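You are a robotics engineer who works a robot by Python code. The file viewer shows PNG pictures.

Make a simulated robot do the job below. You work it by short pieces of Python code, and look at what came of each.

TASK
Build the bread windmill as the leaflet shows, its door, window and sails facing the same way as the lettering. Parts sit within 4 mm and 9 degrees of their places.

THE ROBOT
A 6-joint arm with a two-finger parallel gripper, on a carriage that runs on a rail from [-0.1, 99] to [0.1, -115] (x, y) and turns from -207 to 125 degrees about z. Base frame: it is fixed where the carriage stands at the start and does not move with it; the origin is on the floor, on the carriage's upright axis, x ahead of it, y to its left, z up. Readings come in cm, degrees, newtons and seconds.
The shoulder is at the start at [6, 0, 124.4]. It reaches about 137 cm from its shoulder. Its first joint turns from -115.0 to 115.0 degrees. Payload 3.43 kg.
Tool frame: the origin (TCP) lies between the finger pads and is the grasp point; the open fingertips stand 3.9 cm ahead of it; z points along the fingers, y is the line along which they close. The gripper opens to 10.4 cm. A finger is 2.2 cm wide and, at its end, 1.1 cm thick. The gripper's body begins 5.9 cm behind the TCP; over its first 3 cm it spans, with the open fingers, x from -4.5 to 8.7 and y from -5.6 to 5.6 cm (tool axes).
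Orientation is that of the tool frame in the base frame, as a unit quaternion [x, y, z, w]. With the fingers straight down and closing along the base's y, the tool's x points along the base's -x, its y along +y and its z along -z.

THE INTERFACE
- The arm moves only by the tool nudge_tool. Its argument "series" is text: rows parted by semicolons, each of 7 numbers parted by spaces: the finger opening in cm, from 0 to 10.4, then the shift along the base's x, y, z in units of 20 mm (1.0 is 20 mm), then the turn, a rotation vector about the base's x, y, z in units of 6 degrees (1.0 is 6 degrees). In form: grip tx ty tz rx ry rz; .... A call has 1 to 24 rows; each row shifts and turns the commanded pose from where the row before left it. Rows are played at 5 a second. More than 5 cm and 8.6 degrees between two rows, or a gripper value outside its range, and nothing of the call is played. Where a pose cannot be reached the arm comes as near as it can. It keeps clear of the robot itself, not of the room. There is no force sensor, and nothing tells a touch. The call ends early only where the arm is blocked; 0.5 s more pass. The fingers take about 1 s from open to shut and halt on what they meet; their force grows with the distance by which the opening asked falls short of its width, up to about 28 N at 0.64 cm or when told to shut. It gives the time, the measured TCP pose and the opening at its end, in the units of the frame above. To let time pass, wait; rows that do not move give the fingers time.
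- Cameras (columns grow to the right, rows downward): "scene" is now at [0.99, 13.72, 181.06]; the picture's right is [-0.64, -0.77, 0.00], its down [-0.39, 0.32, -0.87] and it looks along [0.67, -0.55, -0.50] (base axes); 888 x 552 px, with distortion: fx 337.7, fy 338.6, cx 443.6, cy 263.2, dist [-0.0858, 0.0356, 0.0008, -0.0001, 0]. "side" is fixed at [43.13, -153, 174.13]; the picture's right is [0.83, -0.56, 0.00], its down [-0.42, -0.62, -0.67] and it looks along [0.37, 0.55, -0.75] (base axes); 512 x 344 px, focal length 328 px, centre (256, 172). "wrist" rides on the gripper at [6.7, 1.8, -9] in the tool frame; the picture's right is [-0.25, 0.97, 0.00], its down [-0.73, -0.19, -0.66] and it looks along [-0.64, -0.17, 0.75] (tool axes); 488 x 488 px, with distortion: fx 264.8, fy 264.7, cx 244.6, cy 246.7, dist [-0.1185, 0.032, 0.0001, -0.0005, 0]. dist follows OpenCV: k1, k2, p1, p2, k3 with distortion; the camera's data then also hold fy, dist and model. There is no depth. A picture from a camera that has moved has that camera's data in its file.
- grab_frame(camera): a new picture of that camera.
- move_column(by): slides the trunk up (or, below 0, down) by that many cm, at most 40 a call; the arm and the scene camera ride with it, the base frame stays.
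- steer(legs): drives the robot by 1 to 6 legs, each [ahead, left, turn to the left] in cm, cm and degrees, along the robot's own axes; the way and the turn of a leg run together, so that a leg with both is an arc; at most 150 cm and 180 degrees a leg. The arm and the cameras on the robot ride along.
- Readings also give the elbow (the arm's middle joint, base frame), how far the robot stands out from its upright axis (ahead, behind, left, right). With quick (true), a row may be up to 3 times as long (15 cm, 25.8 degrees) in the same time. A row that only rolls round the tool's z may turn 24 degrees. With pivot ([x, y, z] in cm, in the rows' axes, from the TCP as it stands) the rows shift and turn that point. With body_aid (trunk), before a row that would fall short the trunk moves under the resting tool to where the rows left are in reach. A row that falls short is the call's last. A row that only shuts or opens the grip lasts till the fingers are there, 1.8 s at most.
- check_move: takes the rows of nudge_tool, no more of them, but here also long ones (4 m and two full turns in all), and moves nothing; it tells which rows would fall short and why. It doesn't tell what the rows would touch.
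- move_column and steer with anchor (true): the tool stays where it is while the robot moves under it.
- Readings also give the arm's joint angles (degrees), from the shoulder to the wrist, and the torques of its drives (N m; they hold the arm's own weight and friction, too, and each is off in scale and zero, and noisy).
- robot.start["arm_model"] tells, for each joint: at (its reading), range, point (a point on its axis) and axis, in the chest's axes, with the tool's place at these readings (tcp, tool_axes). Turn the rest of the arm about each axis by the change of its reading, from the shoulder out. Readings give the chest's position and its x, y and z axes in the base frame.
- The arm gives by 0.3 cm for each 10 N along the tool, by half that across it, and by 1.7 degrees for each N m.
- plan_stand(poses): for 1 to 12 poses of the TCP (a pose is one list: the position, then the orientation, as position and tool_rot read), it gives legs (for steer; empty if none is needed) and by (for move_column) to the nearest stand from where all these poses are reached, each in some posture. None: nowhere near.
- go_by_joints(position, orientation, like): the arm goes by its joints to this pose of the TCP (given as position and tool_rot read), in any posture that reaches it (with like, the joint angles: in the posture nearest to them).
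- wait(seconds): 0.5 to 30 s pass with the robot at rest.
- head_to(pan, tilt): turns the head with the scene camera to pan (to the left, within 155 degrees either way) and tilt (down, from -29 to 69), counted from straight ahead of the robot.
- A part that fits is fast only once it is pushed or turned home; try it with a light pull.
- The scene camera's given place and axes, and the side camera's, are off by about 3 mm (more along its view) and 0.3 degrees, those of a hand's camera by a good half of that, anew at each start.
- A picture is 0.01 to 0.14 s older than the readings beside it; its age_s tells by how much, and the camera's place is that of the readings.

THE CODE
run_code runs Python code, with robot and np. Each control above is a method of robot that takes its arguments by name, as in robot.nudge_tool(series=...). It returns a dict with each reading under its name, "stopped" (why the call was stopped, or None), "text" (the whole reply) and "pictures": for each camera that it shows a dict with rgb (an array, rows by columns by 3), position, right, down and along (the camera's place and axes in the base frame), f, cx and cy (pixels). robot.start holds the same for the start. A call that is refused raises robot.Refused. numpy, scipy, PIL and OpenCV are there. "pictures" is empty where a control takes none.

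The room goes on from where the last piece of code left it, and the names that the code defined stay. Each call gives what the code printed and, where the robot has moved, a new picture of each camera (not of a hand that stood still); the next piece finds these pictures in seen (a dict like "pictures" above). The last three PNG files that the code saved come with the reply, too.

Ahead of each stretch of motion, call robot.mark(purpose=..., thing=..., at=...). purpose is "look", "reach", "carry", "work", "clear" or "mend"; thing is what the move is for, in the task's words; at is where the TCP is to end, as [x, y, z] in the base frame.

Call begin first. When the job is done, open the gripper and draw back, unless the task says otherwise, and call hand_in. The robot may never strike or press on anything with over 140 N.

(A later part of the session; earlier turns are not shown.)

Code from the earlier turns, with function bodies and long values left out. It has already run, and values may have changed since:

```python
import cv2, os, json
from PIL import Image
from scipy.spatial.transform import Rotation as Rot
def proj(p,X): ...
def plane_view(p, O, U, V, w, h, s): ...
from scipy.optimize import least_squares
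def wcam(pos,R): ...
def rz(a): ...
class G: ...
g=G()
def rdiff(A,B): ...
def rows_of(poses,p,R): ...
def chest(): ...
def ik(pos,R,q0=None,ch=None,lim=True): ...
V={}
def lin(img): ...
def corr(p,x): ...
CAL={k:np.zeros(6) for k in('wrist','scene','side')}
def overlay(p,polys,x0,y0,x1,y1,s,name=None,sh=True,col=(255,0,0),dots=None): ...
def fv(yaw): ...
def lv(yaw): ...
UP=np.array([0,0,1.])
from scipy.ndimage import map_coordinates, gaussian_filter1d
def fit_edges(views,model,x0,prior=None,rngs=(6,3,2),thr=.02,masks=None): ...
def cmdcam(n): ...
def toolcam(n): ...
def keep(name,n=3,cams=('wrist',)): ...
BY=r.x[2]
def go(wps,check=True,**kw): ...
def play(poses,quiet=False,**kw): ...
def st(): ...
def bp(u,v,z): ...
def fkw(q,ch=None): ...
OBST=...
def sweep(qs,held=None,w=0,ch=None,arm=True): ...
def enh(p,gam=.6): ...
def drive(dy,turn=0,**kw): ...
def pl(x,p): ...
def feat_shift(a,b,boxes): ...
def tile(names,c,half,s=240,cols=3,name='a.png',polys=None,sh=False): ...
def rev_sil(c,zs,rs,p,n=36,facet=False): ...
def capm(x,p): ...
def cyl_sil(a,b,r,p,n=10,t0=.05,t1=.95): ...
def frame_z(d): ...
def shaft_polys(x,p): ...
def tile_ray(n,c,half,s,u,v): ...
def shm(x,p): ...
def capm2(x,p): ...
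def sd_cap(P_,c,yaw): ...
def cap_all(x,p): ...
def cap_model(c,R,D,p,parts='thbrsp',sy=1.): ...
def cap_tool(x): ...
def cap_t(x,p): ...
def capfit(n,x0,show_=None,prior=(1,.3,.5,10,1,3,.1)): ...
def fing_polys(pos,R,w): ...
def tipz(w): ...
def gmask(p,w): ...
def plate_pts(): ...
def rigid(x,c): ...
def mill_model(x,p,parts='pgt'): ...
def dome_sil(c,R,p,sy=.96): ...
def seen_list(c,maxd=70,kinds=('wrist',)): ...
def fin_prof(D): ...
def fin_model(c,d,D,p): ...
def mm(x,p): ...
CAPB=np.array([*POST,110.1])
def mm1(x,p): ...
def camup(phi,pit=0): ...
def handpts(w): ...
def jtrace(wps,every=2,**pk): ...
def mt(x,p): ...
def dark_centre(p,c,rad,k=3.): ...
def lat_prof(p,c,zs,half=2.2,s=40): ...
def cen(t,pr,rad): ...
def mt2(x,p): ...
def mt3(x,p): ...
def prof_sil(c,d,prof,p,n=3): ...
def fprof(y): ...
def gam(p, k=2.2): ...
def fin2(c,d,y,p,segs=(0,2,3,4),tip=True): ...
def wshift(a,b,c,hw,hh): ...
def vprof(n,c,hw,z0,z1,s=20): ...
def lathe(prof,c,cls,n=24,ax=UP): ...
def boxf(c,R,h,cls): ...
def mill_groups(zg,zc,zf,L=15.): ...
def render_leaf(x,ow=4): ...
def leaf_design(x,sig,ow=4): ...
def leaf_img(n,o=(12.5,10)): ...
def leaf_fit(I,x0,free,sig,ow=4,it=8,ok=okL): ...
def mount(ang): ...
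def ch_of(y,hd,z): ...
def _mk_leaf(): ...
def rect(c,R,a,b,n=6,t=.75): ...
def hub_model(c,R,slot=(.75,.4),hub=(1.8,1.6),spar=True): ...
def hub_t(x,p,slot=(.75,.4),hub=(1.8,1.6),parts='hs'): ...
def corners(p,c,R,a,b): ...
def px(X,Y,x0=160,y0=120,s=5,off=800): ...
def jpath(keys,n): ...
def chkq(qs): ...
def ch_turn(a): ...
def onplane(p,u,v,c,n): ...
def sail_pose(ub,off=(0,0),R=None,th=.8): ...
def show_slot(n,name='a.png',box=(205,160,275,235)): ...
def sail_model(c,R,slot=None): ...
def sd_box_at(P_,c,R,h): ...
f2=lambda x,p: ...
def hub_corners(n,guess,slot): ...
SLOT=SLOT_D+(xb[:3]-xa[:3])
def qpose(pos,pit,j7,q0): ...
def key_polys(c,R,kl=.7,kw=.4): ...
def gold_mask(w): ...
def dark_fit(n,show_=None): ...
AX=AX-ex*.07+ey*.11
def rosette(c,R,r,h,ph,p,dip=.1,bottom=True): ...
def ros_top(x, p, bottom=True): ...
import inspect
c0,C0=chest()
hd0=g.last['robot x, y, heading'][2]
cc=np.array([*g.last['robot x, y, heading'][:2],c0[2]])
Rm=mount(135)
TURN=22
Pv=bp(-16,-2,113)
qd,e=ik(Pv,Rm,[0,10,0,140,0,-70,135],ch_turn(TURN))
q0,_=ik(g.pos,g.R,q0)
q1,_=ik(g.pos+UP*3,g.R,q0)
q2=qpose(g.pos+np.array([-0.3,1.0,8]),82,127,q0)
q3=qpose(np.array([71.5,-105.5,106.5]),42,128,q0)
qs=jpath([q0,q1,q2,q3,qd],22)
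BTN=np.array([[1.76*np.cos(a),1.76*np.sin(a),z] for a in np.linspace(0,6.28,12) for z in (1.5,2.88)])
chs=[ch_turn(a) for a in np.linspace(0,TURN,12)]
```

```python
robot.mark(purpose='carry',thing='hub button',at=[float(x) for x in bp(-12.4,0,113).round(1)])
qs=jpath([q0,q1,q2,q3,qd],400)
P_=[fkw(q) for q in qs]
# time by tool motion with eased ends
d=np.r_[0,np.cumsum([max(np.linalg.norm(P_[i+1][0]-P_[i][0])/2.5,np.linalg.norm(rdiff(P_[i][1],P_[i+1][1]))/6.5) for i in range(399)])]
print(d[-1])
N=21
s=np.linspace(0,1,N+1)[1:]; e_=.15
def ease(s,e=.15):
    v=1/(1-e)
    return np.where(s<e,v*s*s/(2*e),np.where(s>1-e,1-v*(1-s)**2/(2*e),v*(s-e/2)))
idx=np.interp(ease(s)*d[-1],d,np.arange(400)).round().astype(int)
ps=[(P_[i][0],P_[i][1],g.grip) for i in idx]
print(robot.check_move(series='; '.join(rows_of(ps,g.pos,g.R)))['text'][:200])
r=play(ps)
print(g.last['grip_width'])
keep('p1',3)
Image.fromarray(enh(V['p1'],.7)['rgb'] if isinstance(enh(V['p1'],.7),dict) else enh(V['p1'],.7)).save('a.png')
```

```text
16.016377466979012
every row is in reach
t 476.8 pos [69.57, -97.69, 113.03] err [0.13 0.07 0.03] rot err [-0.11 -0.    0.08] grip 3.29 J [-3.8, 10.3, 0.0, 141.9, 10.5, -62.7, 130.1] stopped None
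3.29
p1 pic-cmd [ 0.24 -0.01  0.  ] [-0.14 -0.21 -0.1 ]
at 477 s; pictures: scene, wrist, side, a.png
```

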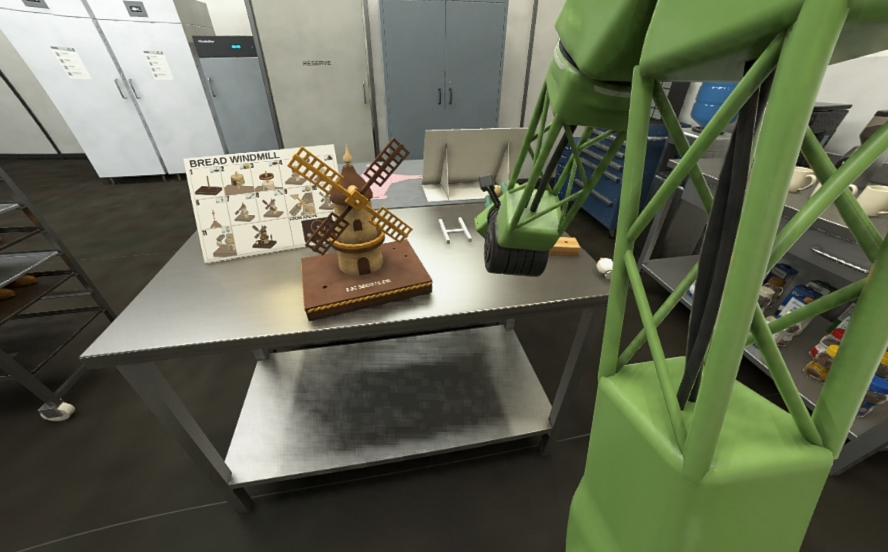

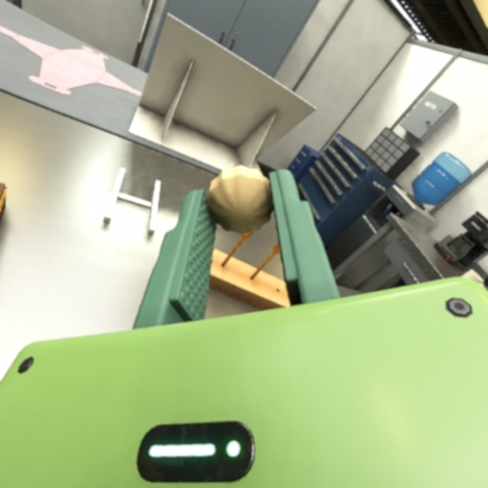

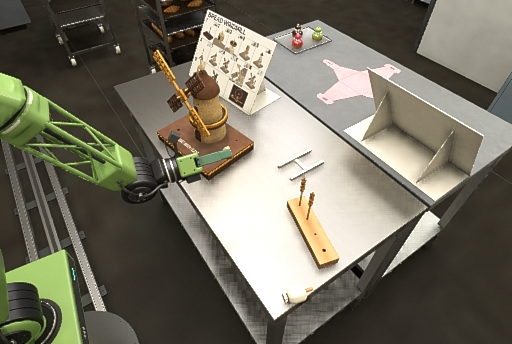

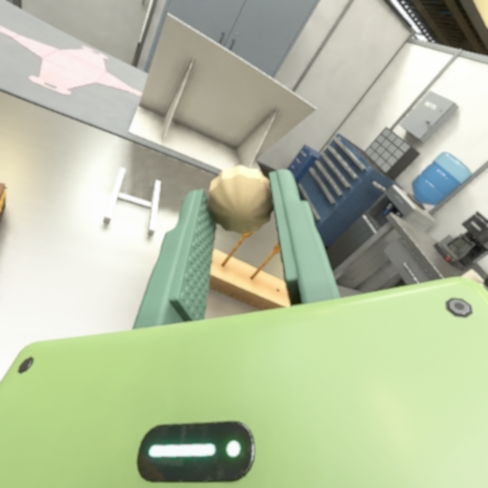

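```python
keep('p1',3,cams=('scene','side'))
drive(0,TURN)
print(g.pos, (g.pos-bp(0,0,113))@np.c_[fv(BY),lv(BY),UP], rdiff(g.R,Rm))
keep('p2',4,cams=('wrist','scene','side'))
Image.fromarray(cv2.resize(V['p2']['rgb'][60:320,110:370],None,fx=4,fy=4,interpolation=cv2.INTER_CUBIC)).save('a.png')
```

```text
drive [0.12, -91.55, 15.9] [66.89, -71.81, 113.03] None 3.29 
[ 66.89 -71.81 113.03] [-15.74  -2.62   0.03] [0.11 0.09 0.46]
p2 pic-cmd [-0.04 -0.13  0.1 ] [ 0.01 -0.15 -0.05]
at 478 s; pictures: scene, wrist, side, a.png
```

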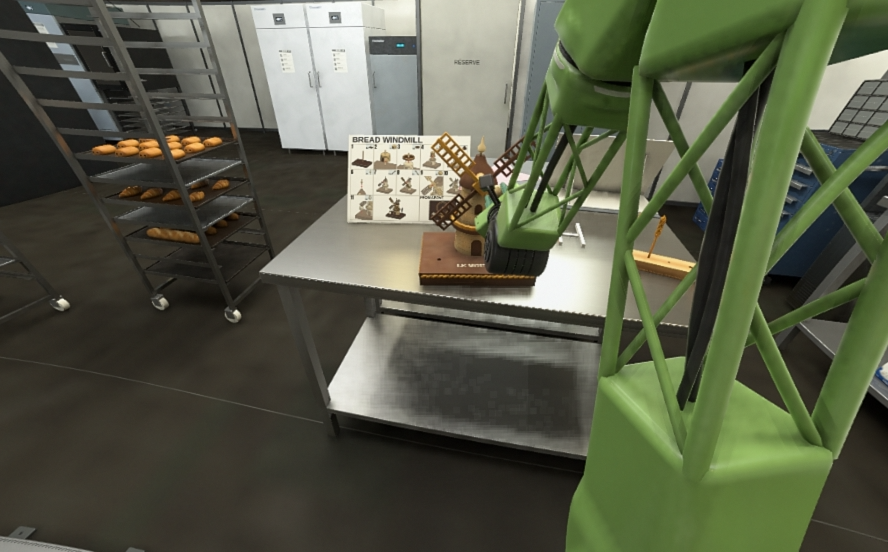

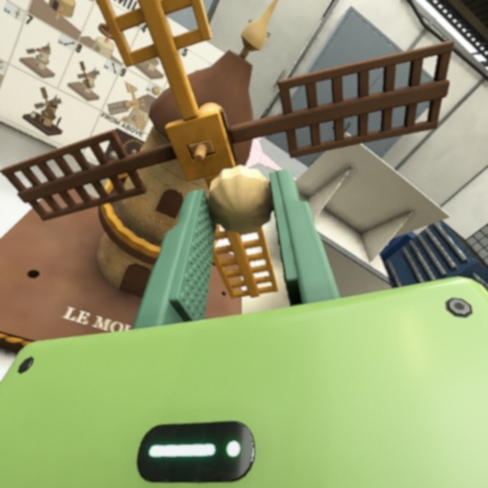

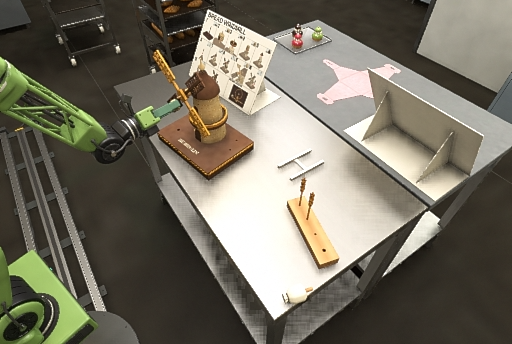

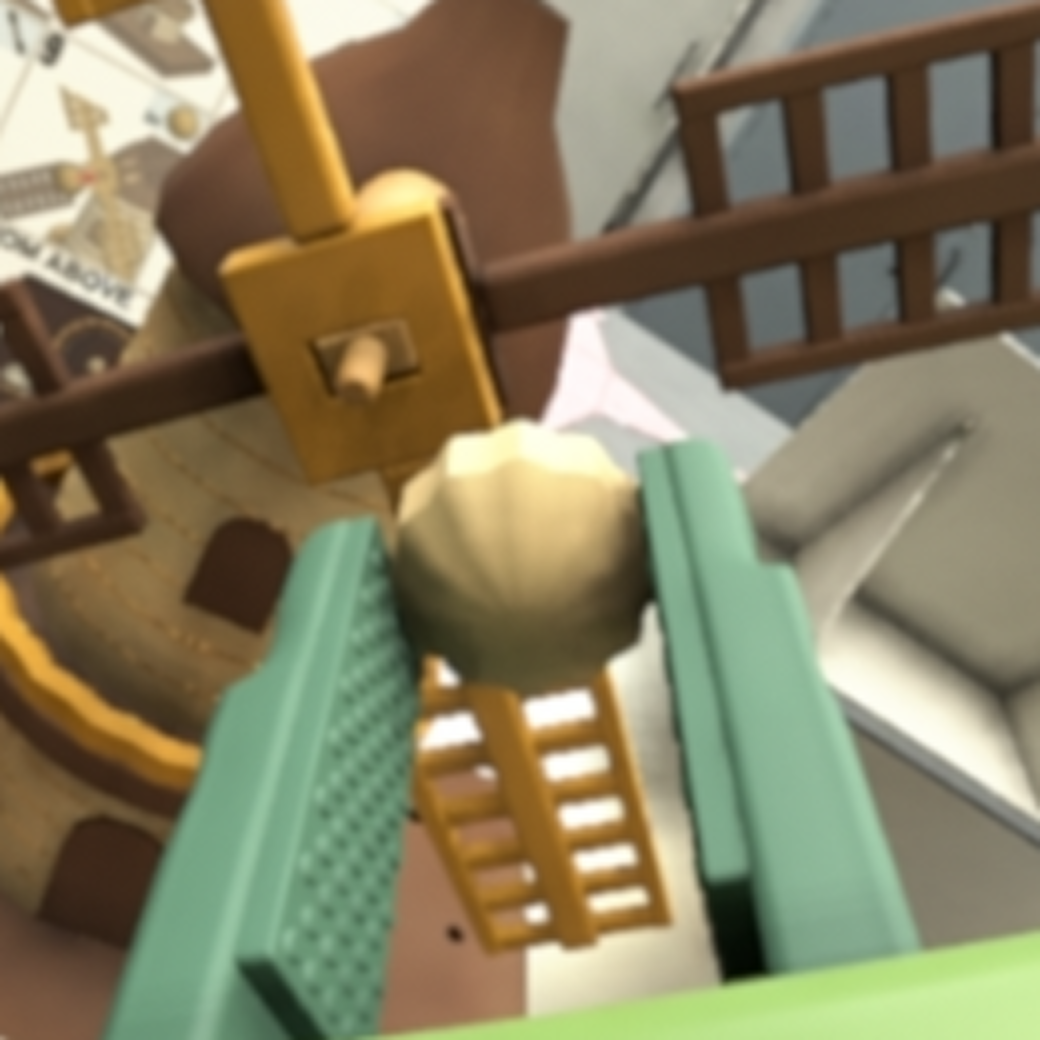

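```python
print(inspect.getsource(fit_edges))
p=cmdcam('p2')
z2=lambda a,b,x0=110,y0=60,s=4:((a+.5)/s-.5+x0,(b+.5)/s-.5+y0)
B3=np.c_[fv(BY),lv(BY),UP]
for nm,(a,b),u in (('tip',(356,386),10.78),('key',(366,352),9.47)):
    X=onplane(p,*z2(a,b),bp(-u,0,113),fv(BY));print(nm,((X-bp(0,0,0))@B3).round(2))
overlay(p,key_polys(CAPB,rz(BY+180)),150,90,250,200,9,'a.png')
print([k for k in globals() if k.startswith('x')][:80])
```

```text
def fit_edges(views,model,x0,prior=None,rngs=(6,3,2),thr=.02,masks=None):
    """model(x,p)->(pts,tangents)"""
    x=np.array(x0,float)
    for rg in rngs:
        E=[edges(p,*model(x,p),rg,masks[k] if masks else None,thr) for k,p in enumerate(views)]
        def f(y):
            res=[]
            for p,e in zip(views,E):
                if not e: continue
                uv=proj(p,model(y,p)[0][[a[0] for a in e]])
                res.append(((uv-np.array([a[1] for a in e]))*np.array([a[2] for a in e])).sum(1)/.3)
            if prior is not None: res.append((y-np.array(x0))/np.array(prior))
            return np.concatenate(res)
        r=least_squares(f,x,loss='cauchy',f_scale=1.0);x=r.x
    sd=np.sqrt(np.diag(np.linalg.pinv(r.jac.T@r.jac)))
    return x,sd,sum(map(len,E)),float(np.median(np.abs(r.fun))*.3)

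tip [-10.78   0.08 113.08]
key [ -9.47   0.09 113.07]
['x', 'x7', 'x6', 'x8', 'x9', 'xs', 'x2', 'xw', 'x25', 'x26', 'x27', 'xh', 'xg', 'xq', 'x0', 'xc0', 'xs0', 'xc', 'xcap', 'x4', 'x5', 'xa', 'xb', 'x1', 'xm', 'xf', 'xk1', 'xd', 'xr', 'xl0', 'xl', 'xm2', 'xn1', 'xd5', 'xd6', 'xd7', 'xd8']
at 478 s; pictures: a.png
```

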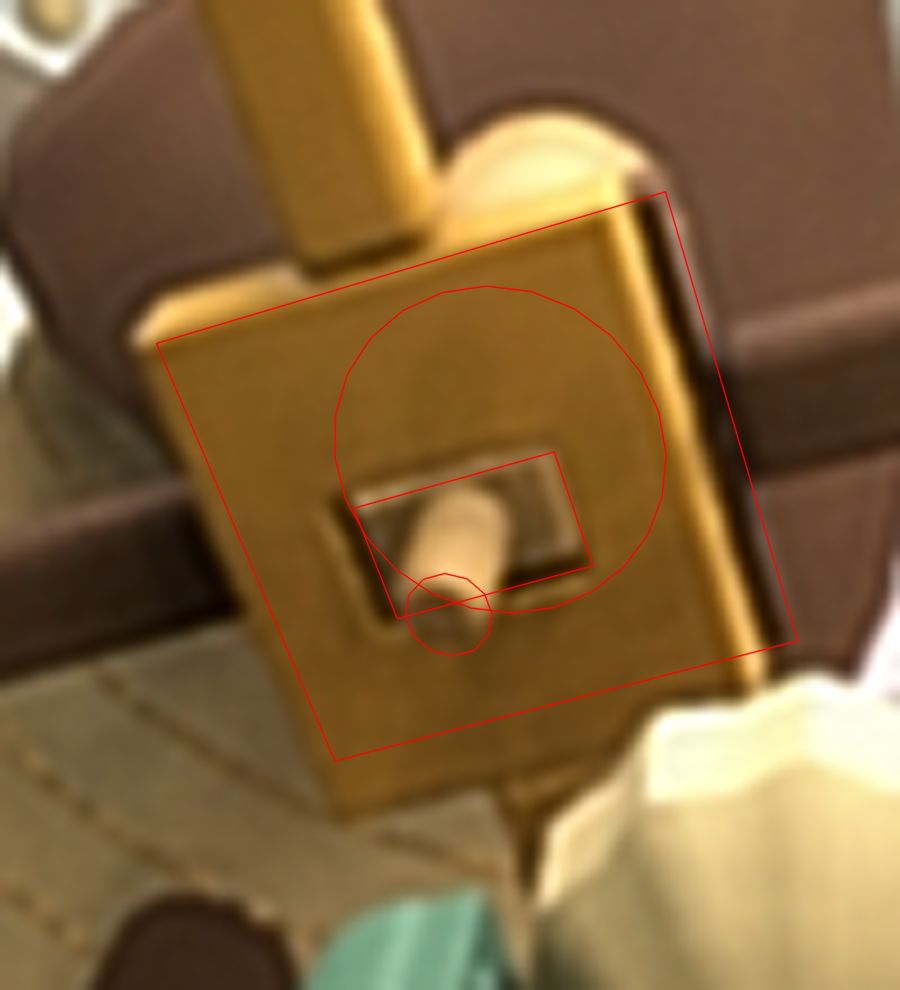

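```python
for n in ('o3','p1','p2'):
    p=toolcam(n)
    best=None
    for a0 in (0,10,20):
        x,sd,ne,md=fit_edges([p],ros_top,[.05,.03,2.88,1.76,.98,a0,1],prior=[.3,.3,.15,.05,.05,20,.03],rngs=(4,2,2),masks=None)
        if best is None or md<best[3]: best=(x,sd,ne,md)
    print(n,best[0].round(2),best[1].round(2),best[2],round(best[3],2))
xbt=best[0]
ims=[]
for n in ('o3','p1','p2'):
    p=toolcam(n);ims.append(overlay(p,[q[None] for q in ros_top(xbt,p)[0]],195,150,295,250,5))
Image.fromarray(np.hstack(ims)).save('a.png')
```

```text
o3 [ 0.05  0.04  2.88  1.77  0.98 -0.87  0.96] [0.07 0.02 0.13 0.02 0.02 0.33 0.01] 42 0.05
p1 [ 0.07  0.03  2.88  1.75  1.01 -0.91  0.99] [0.08 0.02 0.13 0.02 0.02 0.35 0.01] 52 0.1
p2 [ 0.08  0.05  2.89  1.75  1.03 -0.92  0.99] [0.08 0.02 0.14 0.02 0.02 0.38 0.01] 52 0.1
at 478 s; pictures: a.png
```

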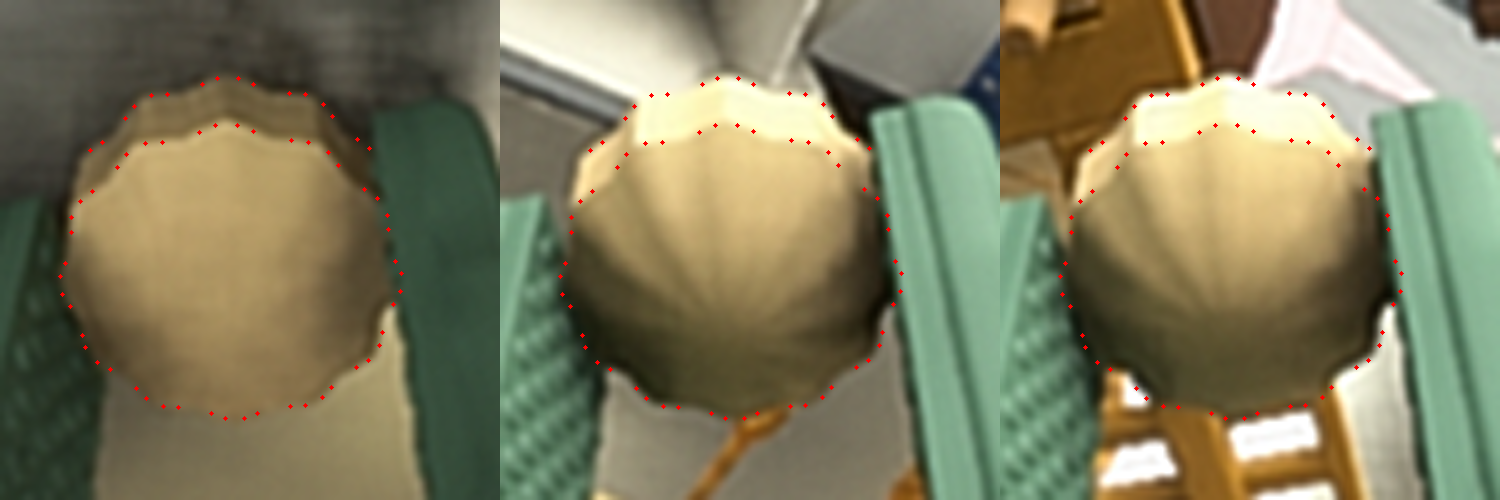

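```python
AX=bp(0,0.08,113.08);SLOT=np.array([0.05,0.04,2.88])
Ph=sail_pose(11.35,th=0);print((Ph-bp(0,0,0))@B3)
go([(sail_pose(12.2,off=(0,0),th=0),Rm,None,1.2),(Ph,Rm,None,.6)],sm=2)
keep('p3',4,cams=('wrist','side'))
p=cmdcam('p3')
overlay(p,key_polys(CAPB+lv(BY)*.08+UP*.07,rz(BY+180)),180,100,300,240,7,'a.png')
```

```text
[-14.23   0.07 113.02]
t 480.0 pos [68.14, -69.09, 113.0] err [ 0.27 -0.21 -0.02] rot err [-0.03 -0.08 -0.02] grip 3.29 J [-6.6, 11.6, 0.0, 139.9, 13.2, -62.2, 128.7] stopped None
p3 pic-cmd [ 0.19 -0.12  0.07] [-0.08 -0.26  0.05]
at 480 s; pictures: scene, wrist, side, a.png
```

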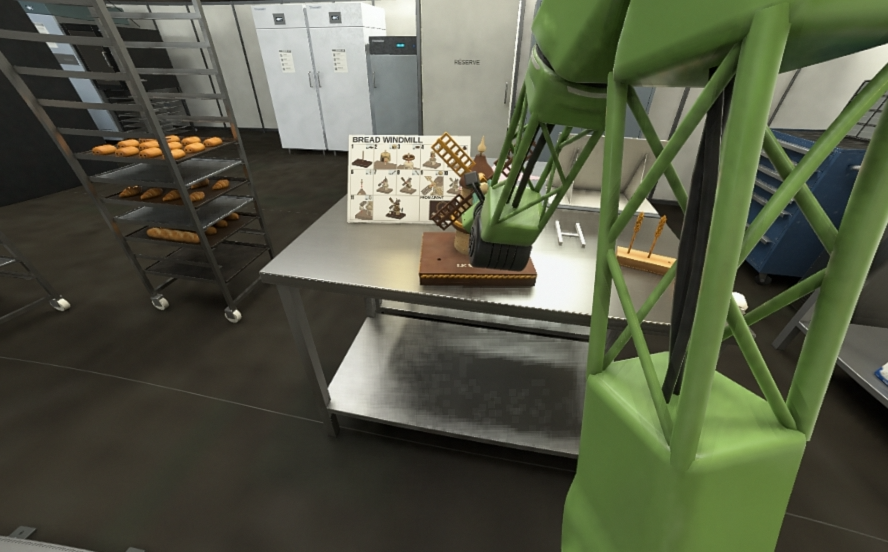

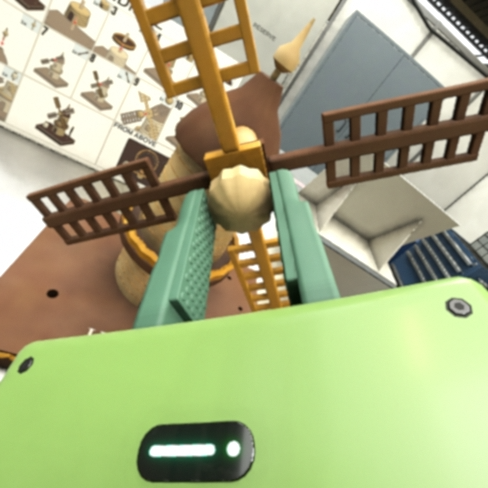

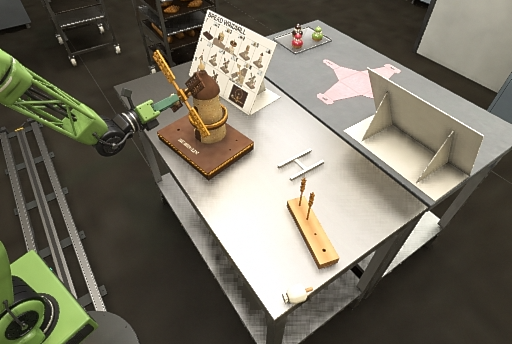

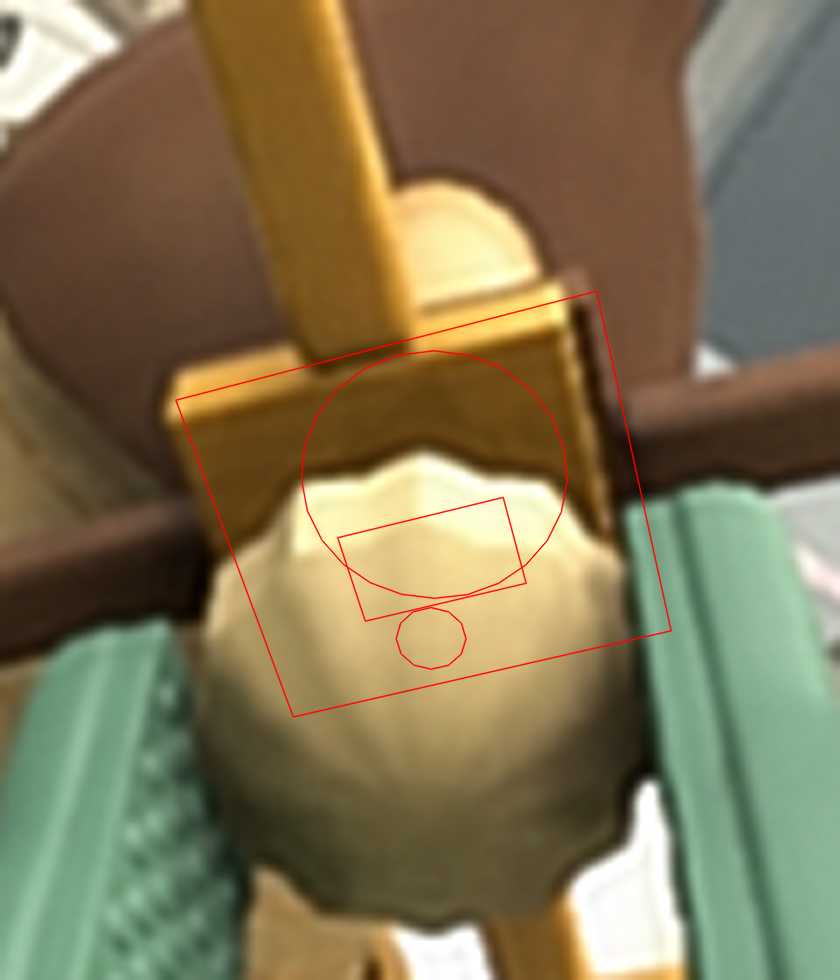

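```python
ex,ey=Rm[:,0],Rm[:,1]
def patch_match(a,b,c,e1,e2,h1,h2,s=20,m=.6):
    pa,pb=cmdcam(a),cmdcam(b)
    A=plane_view(pa,c-e1*h1-e2*h2,e1,e2,2*h1,2*h2,s);B=plane_view(pb,c-e1*(h1+m)-e2*(h2+m),e1,e2,2*(h1+m),2*(h2+m),s)
    f=lambda I:np.log(cv2.cvtColor(I,cv2.COLOR_RGB2GRAY).astype(np.float32)+10)
    w=np.array([[1,0,m*s],[0,1,m*s]],np.float32);cc_,w=cv2.findTransformECC(f(A),f(B),w,cv2.MOTION_TRANSLATION,(3,100,1e-6),None,5)
    d=(w[:,2]-m*s)/s
    return d,cc_,proj(pb,(c+e1*d[0]+e2*d[1])[None])[0]
A0=bp(0,.08,113.08)
PT=[(A0-fv(BY)*9.3+ex*1.9,.55,1.9),(A0-fv(BY)*9.1+ex*6.2,1.3,2.6),(A0-fv(BY)*8.3+ey*6.5,2.6,1.6),(A0-fv(BY)*8.3+ey*10,2.6,1.6),(A0-fv(BY)*8.3-ey*7.5,2.6,1.8),(A0-fv(BY)*8.3-ey*12,2.6,2),(A0-fv(BY)*9.1-ex*12.5,2,1.5)]
def rel_off(a,b,PT,rot=True):
    obs=[]
    for c,h1,h2 in PT:
        try: d,cc_,uv=patch_match(a,b,c,ex,ey,h1,h2);print(d.round(2),round(cc_,2));
        except Exception as e: print('fail');continue
        if cc_>.75: obs.append((c,uv))
    P0,R0=V[b]['cmd']
    def cam(x): return corr(wcam(P0+Rm@x[:3],Rot.from_rotvec(np.radians(x[3:])).as_matrix()@R0),CAL['wrist'])
    def f(x): return np.r_[((proj(cam(x),np.array([o[0] for o in obs]))-np.array([o[1] for o in obs]))/.3).ravel(),x[3:]/.15]
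    r=least_squares(f,np.zeros(6),loss='cauchy');print('tool-axes offset',r.x.round(3),'res',(r.fun*.3).round(1));return r.x
xo=rel_off('p2','p3',PT)
```

```text
[ 0.12 -0.09] 0.83
[-0.02 -0.09] 0.28
[-0.   -0.03] 0.91
[0. 0.] 0.95
[ 0.03 -0.08] 0.83
[ 0.06 -0.1 ] 0.98
fail
tool-axes offset [-0.06  0.06  0.08 -0.09  0.03  0.06] res [ 1.   1.4  0.  -0.2 -0.1  0.  -0.3 -0.1  0.1  0.2 -0.2  0.1  0.1]
at 480 s; pictures: none, as the robot has not moved
```

```python
ims=[]
c=A0-fv(BY)*9.47
for n in ('p2','p3'):
    p=cmdcam(n);s=100
    im=plane_view(p,c+ex*4-ey*2.5,ey,-ex,5,6.5,s).copy()
    f=lambda a,b:(int((b+2.5)*s),int((4-a)*s))
    cv2.rectangle(im,f(1.8,-1.58),f(-1.8,1.58),(255,0,0),1);cv2.circle(im,f(0,0),30,(255,0,0),1)
    ims.append(im)
    L=lin(p['rgb']).mean(2)
    # profiles
    t=np.arange(1.2,2.8,.05)
    pr=np.mean([map_coordinates(L,proj(p,c+ex*t[:,None]+ey*b).T[::-1],order=1) for b in(-1.2,-1,-.8,.8,1,1.2)],0);gd=np.gradient(pr);print(n,'top edge',t[np.argmax(gd)].round(2),t[np.argmin(gd)].round(2))
    t=np.arange(-2.2,-1,.025)
    pr=np.mean([map_coordinates(L,proj(p,c+ex*a+ey*t[:,None]).T[::-1],order=1) for a in(.9,1.1,1.3,1.5)],0);gd=np.gradient(pr);print(n,'left edge',t[np.argmax(gd)].round(2),t[np.argmin(gd)].round(2))
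    t=np.arange(1,2.2,.025)
    pr=np.mean([map_coordinates(L,proj(p,c+ex*a+ey*t[:,None]).T[::-1],order=1) for a in(.9,1.1,1.3,1.5)],0);gd=np.gradient(pr);print(n,'right edge',t[np.argmax(gd)].round(2),t[np.argmin(gd)].round(2))
Image.fromarray(np.hstack(ims)).save('a.png')
```

```text
p2 top edge 1.65 2.25
p2 left edge -1.63 -2.2
p2 right edge 1.5 1.65
p3 top edge 1.7 2.0
p3 left edge -1.68 -2.0
p3 right edge 1.42 1.55
at 480 s; pictures: a.png
```

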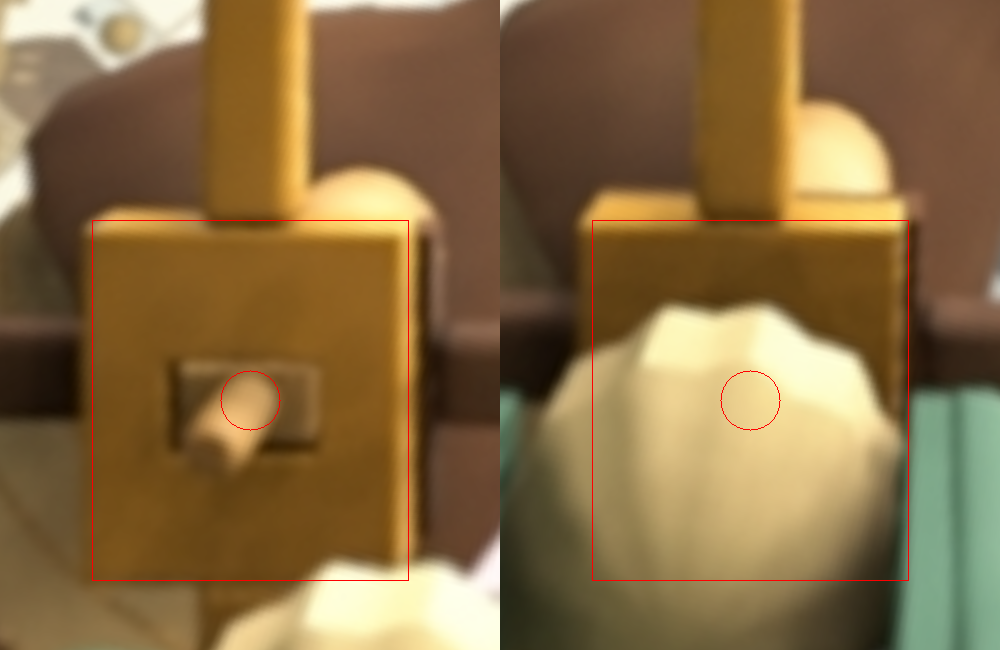

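```python
OFF=(.04,-.06)
go([(sail_pose(11.0,off=OFF,th=0),Rm,None,.25),(sail_pose(10.4,off=OFF,th=0),Rm,None,.2)],sm=1)
keep('p4',4,cams=('wrist','side','scene'))
def hubview(names):
    ims=[];c=A0-fv(BY)*9.47
    for n in names:
        p=cmdcam(n);s=70
        im=plane_view(p,c+ex*5-ey*3,ey,-ex,6,7.5,s).copy()
        f=lambda a,b:(int((b+3)*s),int((5-a)*s))
        cv2.rectangle(im,f(1.8,-1.58),f(-1.8,1.58),(255,0,0),1);cv2.circle(im,f(0,0),21,(255,0,0),1)
        ims.append(im)
    Image.fromarray(np.hstack(ims)).save('a.png')
hubview(['p2','p3','p4'])
xo=rel_off('p3','p4',PT[1:6])
print(feat_shift('p3','p4',[(215,172,265,225)]))
print(feat_shift('p3_side','p4_side',[(190,65,225,100),(152,42,178,75)]),feat_shift('p3_scene','p4_scene',[(432,130,462,165),(474,135,492,160)]))
```

```text
t 481.4 pos [68.83, -68.65, 113.17] err [ 0.04 -0.02  0.17] rot err [-0.03 -0.08 -0.02] grip 3.29 J [-6.5, 12.1, 0.0, 138.9, 13.1, -61.7, 128.6] stopped None
p4 pic-cmd [ 0.17 -0.13 -0.  ] [-0.03 -0.17 -0.01]
[-0.01  0.  ] 0.96
[-0.01 -0.02] 0.98
[-0.01  0.  ] 0.95
[-0.  0.] 0.91
[0.   0.03] 0.99
tool-axes offset [ 0.01  0.01 -0.01 -0.02  0.02  0.04] res [-0.   0.1  0.2 -0.1 -0.1  0.   0.1 -0.  -0.1  0.  -0.   0.   0.1]
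[array([-0.05,  0.16])]
Traceback (most recent call last):
  File "code283", line 16, in <module>
    print(feat_shift('p3_side','p4_side',[(190,65,225,100),(152,42,178,75)]),feat_shift('p3_scene','p4_scene',[(432,130,462,165),(474,135,492,160)]))
                                                                             ~~~~~~~~~~^^^^^^^^^^^^^^^^^^^^^^^^^^^^^^^^^^^^^^^^^^^^^^^^^^^^^^^^^^^^^
  File "code187", line 4, in feat_shift
    A=cv2.cvtColor(V[a]['rgb'],cv2.COLOR_RGB2GRAY).astype(np.float32);B=cv2.cvtColor(V[b]['rgb'],cv2.COLOR_RGB2GRAY).astype(np.float32)
                   ~^^^
KeyError: 'p3_scene'
at 481 s; pictures: scene, wrist, side, a.png
```

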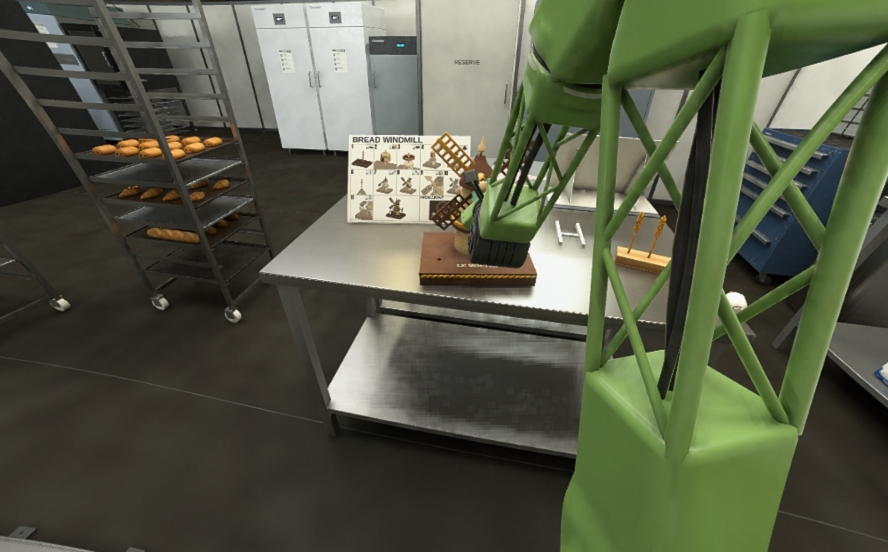

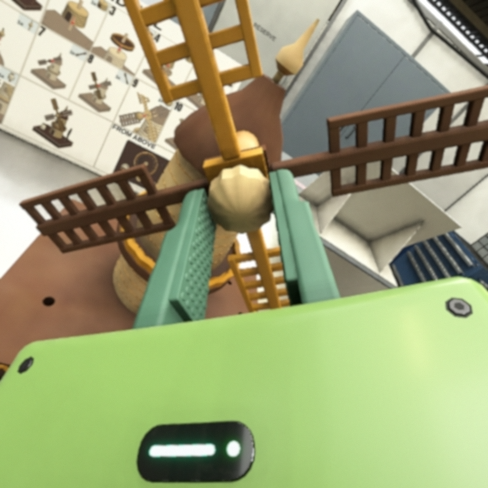

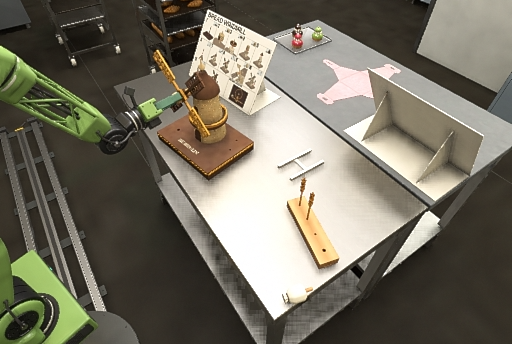

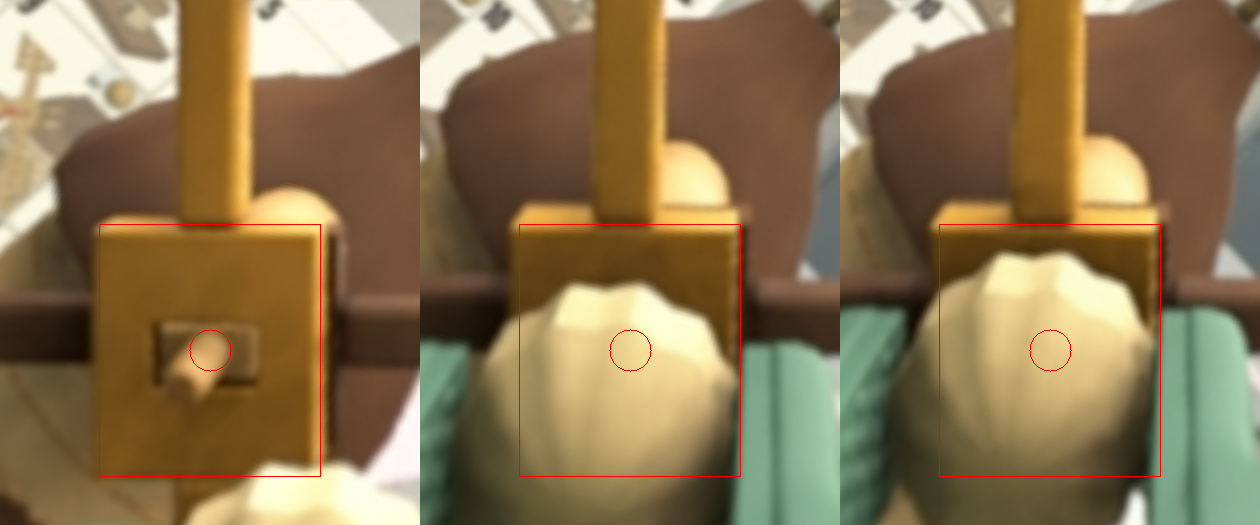

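```python
robot.mark(purpose='work',thing='hub button',at=[float(x) for x in sail_pose(9.5,off=OFF,th=0).round(1)])
go([(sail_pose(9.52,off=OFF,th=0),Rm,None,.2)],sm=1)
keep('p5',4,cams=('wrist','side','scene'))
hubview(['p3','p4','p5'])
xo=rel_off('p4','p5',PT[1:6])
print(feat_shift('p4','p5',[(215,180,265,225)]))
print(feat_shift('p4_side','p5_side',[(190,65,225,100),(152,42,178,75)]),feat_shift('p4_scene','p5_scene',[(432,130,462,165),(474,135,492,160)]))
```

```text
t 482.9 pos [69.64, -68.49, 113.02] err [-0.01 -0.02  0.02] rot err [-0.03 -0.08 -0.02] grip 3.29 J [-6.3, 12.7, 0.0, 138.0, 13.0, -61.4, 128.6] stopped None
p5 pic-cmd [ 0.04  0.   -0.07] [-0.02 -0.22 -0.04]
[0.03 0.04] 0.96
[0.01 0.  ] 0.97
[0.   0.02] 0.96
[0.08 0.09] 0.92
[0.07 0.14] 0.98
tool-axes offset [-0.03 -0.   -0.06 -0.06  0.01  0.38] res [-0.   0.4  0.2 -0.1 -0.1 -0.1  0.   0.1 -0.1 -0.2 -0.1  0.   0.8]
[array([-0.24, -0.1 ])]
[array([-0.01,  0.02]), array([ 0.02, -0.06])] [array([-0.35,  0.09]), array([0.03, 0.17])]
at 483 s; pictures: scene, wrist, side, a.png
```

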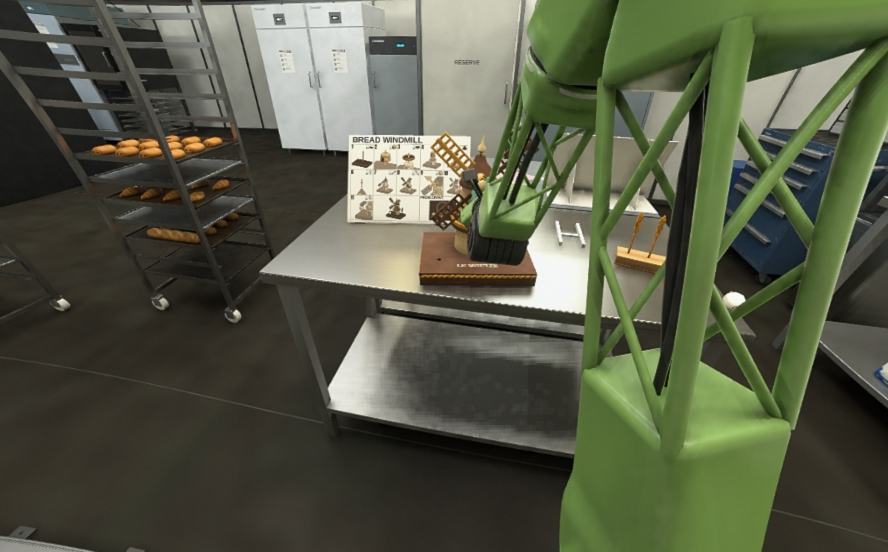

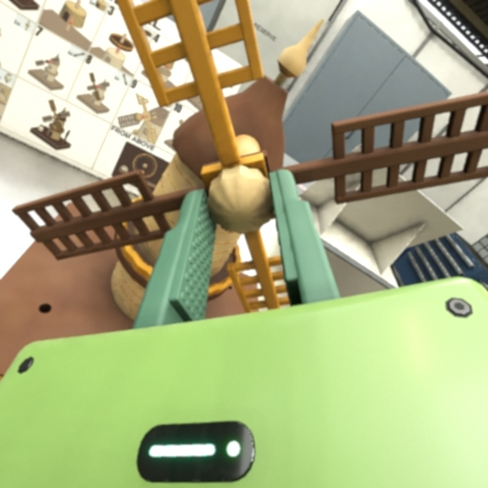

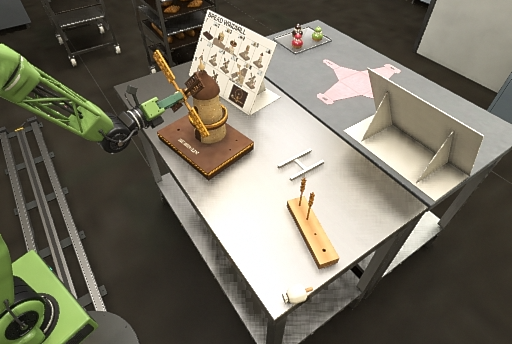

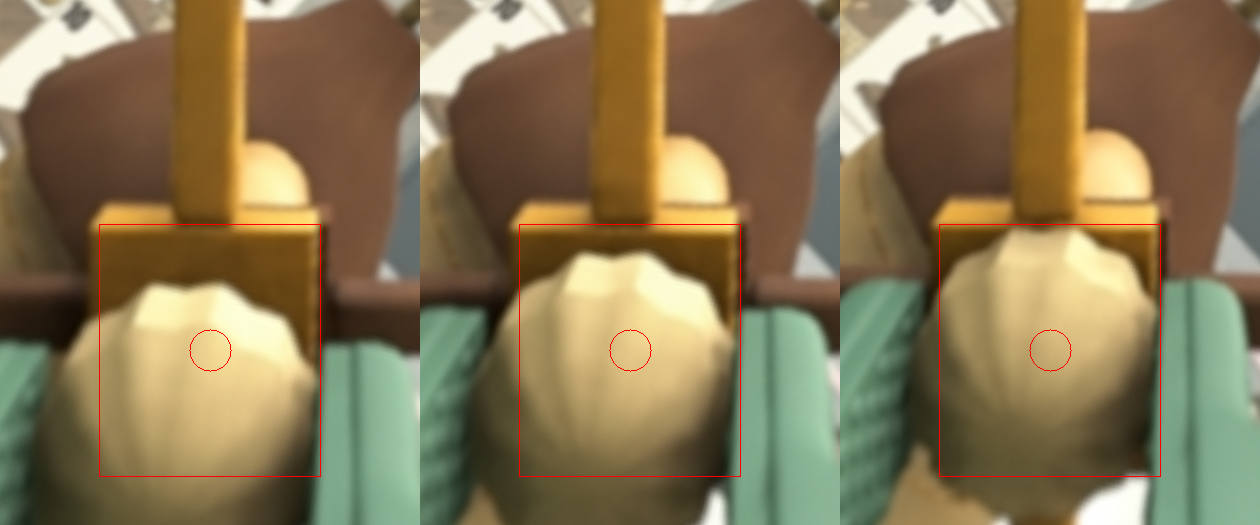

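```python
go([(sail_pose(9.38,off=OFF,th=0),Rm,None,.1)],sm=1)
keep('p6',4,cams=('wrist','side','scene'))
hubview(['p4','p5','p6'])
xo=rel_off('p5','p6',PT[1:6])
print(feat_shift('p5','p6',[(215,180,265,225),(200,140,270,168),(215,40,250,100),(270,30,320,80),(20,290,70,330),(30,90,90,150)]))
print(feat_shift('p5_side','p6_side',[(190,65,225,100),(152,42,178,75)]),feat_shift('p5_scene','p6_scene',[(432,130,462,165),(474,135,492,160)]))
```

```text
t 483.5 pos [69.65, -68.49, 113.02] err [-0.14 -0.05  0.02] rot err [-0.03 -0.08 -0.02] grip 3.29 J [-6.3, 12.7, 0.0, 138.0, 13.0, -61.4, 128.6] stopped None
p6 pic-cmd [-0.07 -0.02 -0.07] [-0.01 -0.25 -0.05]
[0.01 0.02] 1.0
[ 0.08 -0.05] 0.98
[ 0.08 -0.08] 0.99
[0.06 0.08] 0.99
[0.05 0.11] 0.99
tool-axes offset [-0.   -0.01 -0.12  0.03 -0.06 -0.05] res [-0.1  0.   0.1  0.1 -0.  -0.   0.1 -0.1 -0.  -0.   0.1 -0.1 -0.1]
[array([0.04, 0.04]), array([ 0.08, -0.05]), array([ 0.03, -0.01]), array([-0.12,  0.02]), array([-0.3 ,  0.36]), array([-0.22,  0.11])]
[array([ 0.03, -0.01]), array([0.09, 0.04])] [array([ 0.02, -0.09]), array([0.06, 0.01])]
at 484 s; pictures: scene, wrist, side, a.png
```

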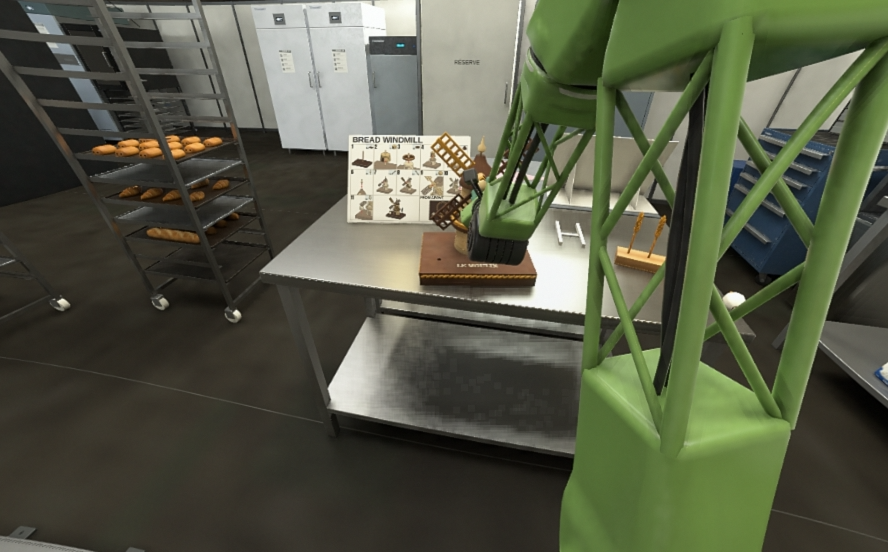

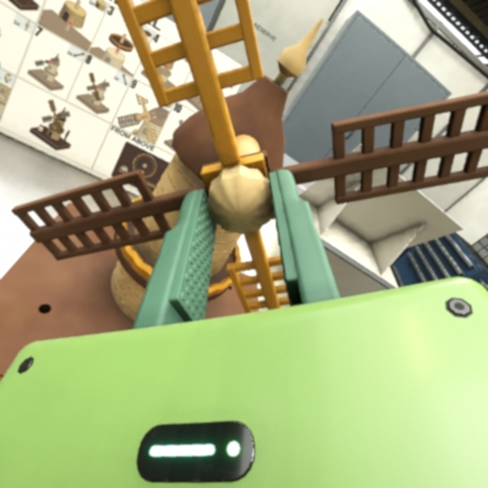

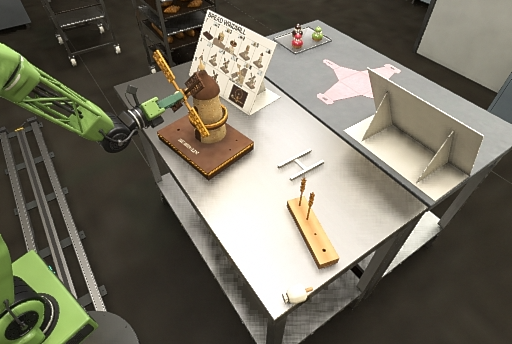

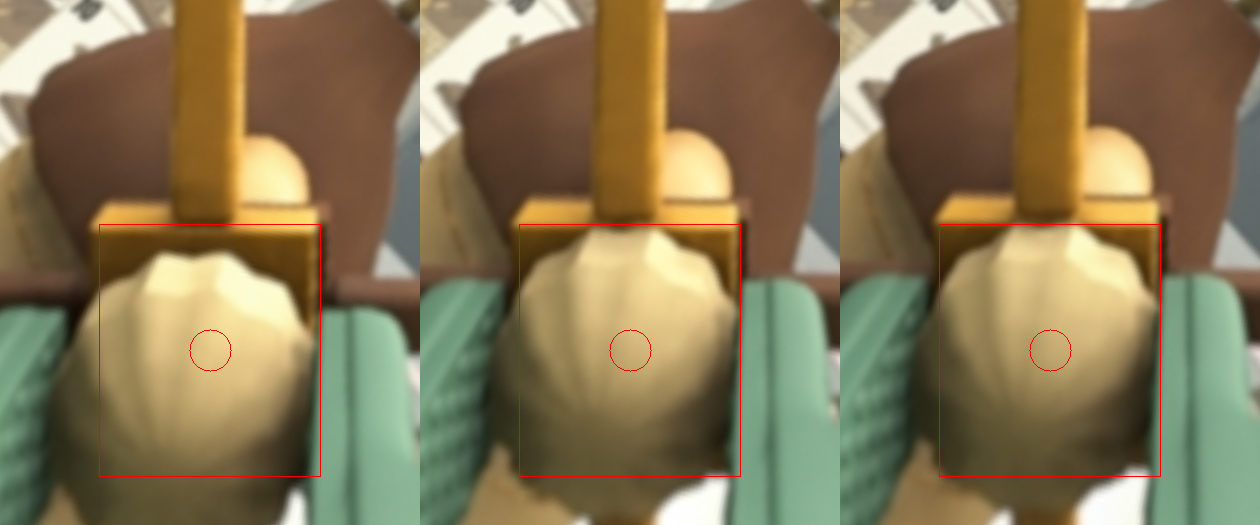

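```python
go([(sail_pose(9.75,off=OFF,th=0),Rm,None,.2)],sm=1)
keep('p7',4,cams=('wrist','side','scene'))
hubview(['p5','p6','p7'])
xo=rel_off('p4','p7',PT[1:6])
print(feat_shift('p6','p7',[(215,180,265,225),(200,140,270,168),(215,40,250,100),(270,30,320,80),(20,290,70,330),(30,90,90,150)]))
print(feat_shift('p6_side','p7_side',[(190,65,225,100),(152,42,178,75)]),feat_shift('p6_scene','p7_scene',[(432,130,462,165),(474,135,492,160)]))
```

```text
t 484.7 pos [69.49, -68.43, 113.04] err [0.06 0.08 0.04] rot err [-0.11 -0.06  0.05] grip 3.29 J [-6.4, 12.5, 0.0, 138.2, 13.0, -61.4, 128.6] stopped None
p7 pic-cmd [0.03 0.03 0.07] [-0.08 -0.21 -0.02]
[0.02 0.  ] 0.97
[-0.04  0.02] 0.97
[-0.05  0.06] 0.97
[0.02 0.01] 0.92
[0.02 0.02] 0.99
tool-axes offset [-0.03  0.02  0.04 -0.05  0.02  0.37] res [ 0.   0.2  0.2 -0.2 -0.1 -0.  -0.   0.1 -0.1 -0.1 -0.1  0.   0.7]
[array([-0.05, -0.25]), array([-0.36, -0.7 ]), array([-0.07, -0.05]), array([-0.17, -0.32]), array([ 1.47, -2.11]), array([ 0.85, -0.53])]
[array([-0.05,  0.07]), array([-0.18,  0.  ])] [array([ 0.01, -0.02]), array([ 0.14, -0.19])]
at 485 s; pictures: scene, wrist, side, a.png
```

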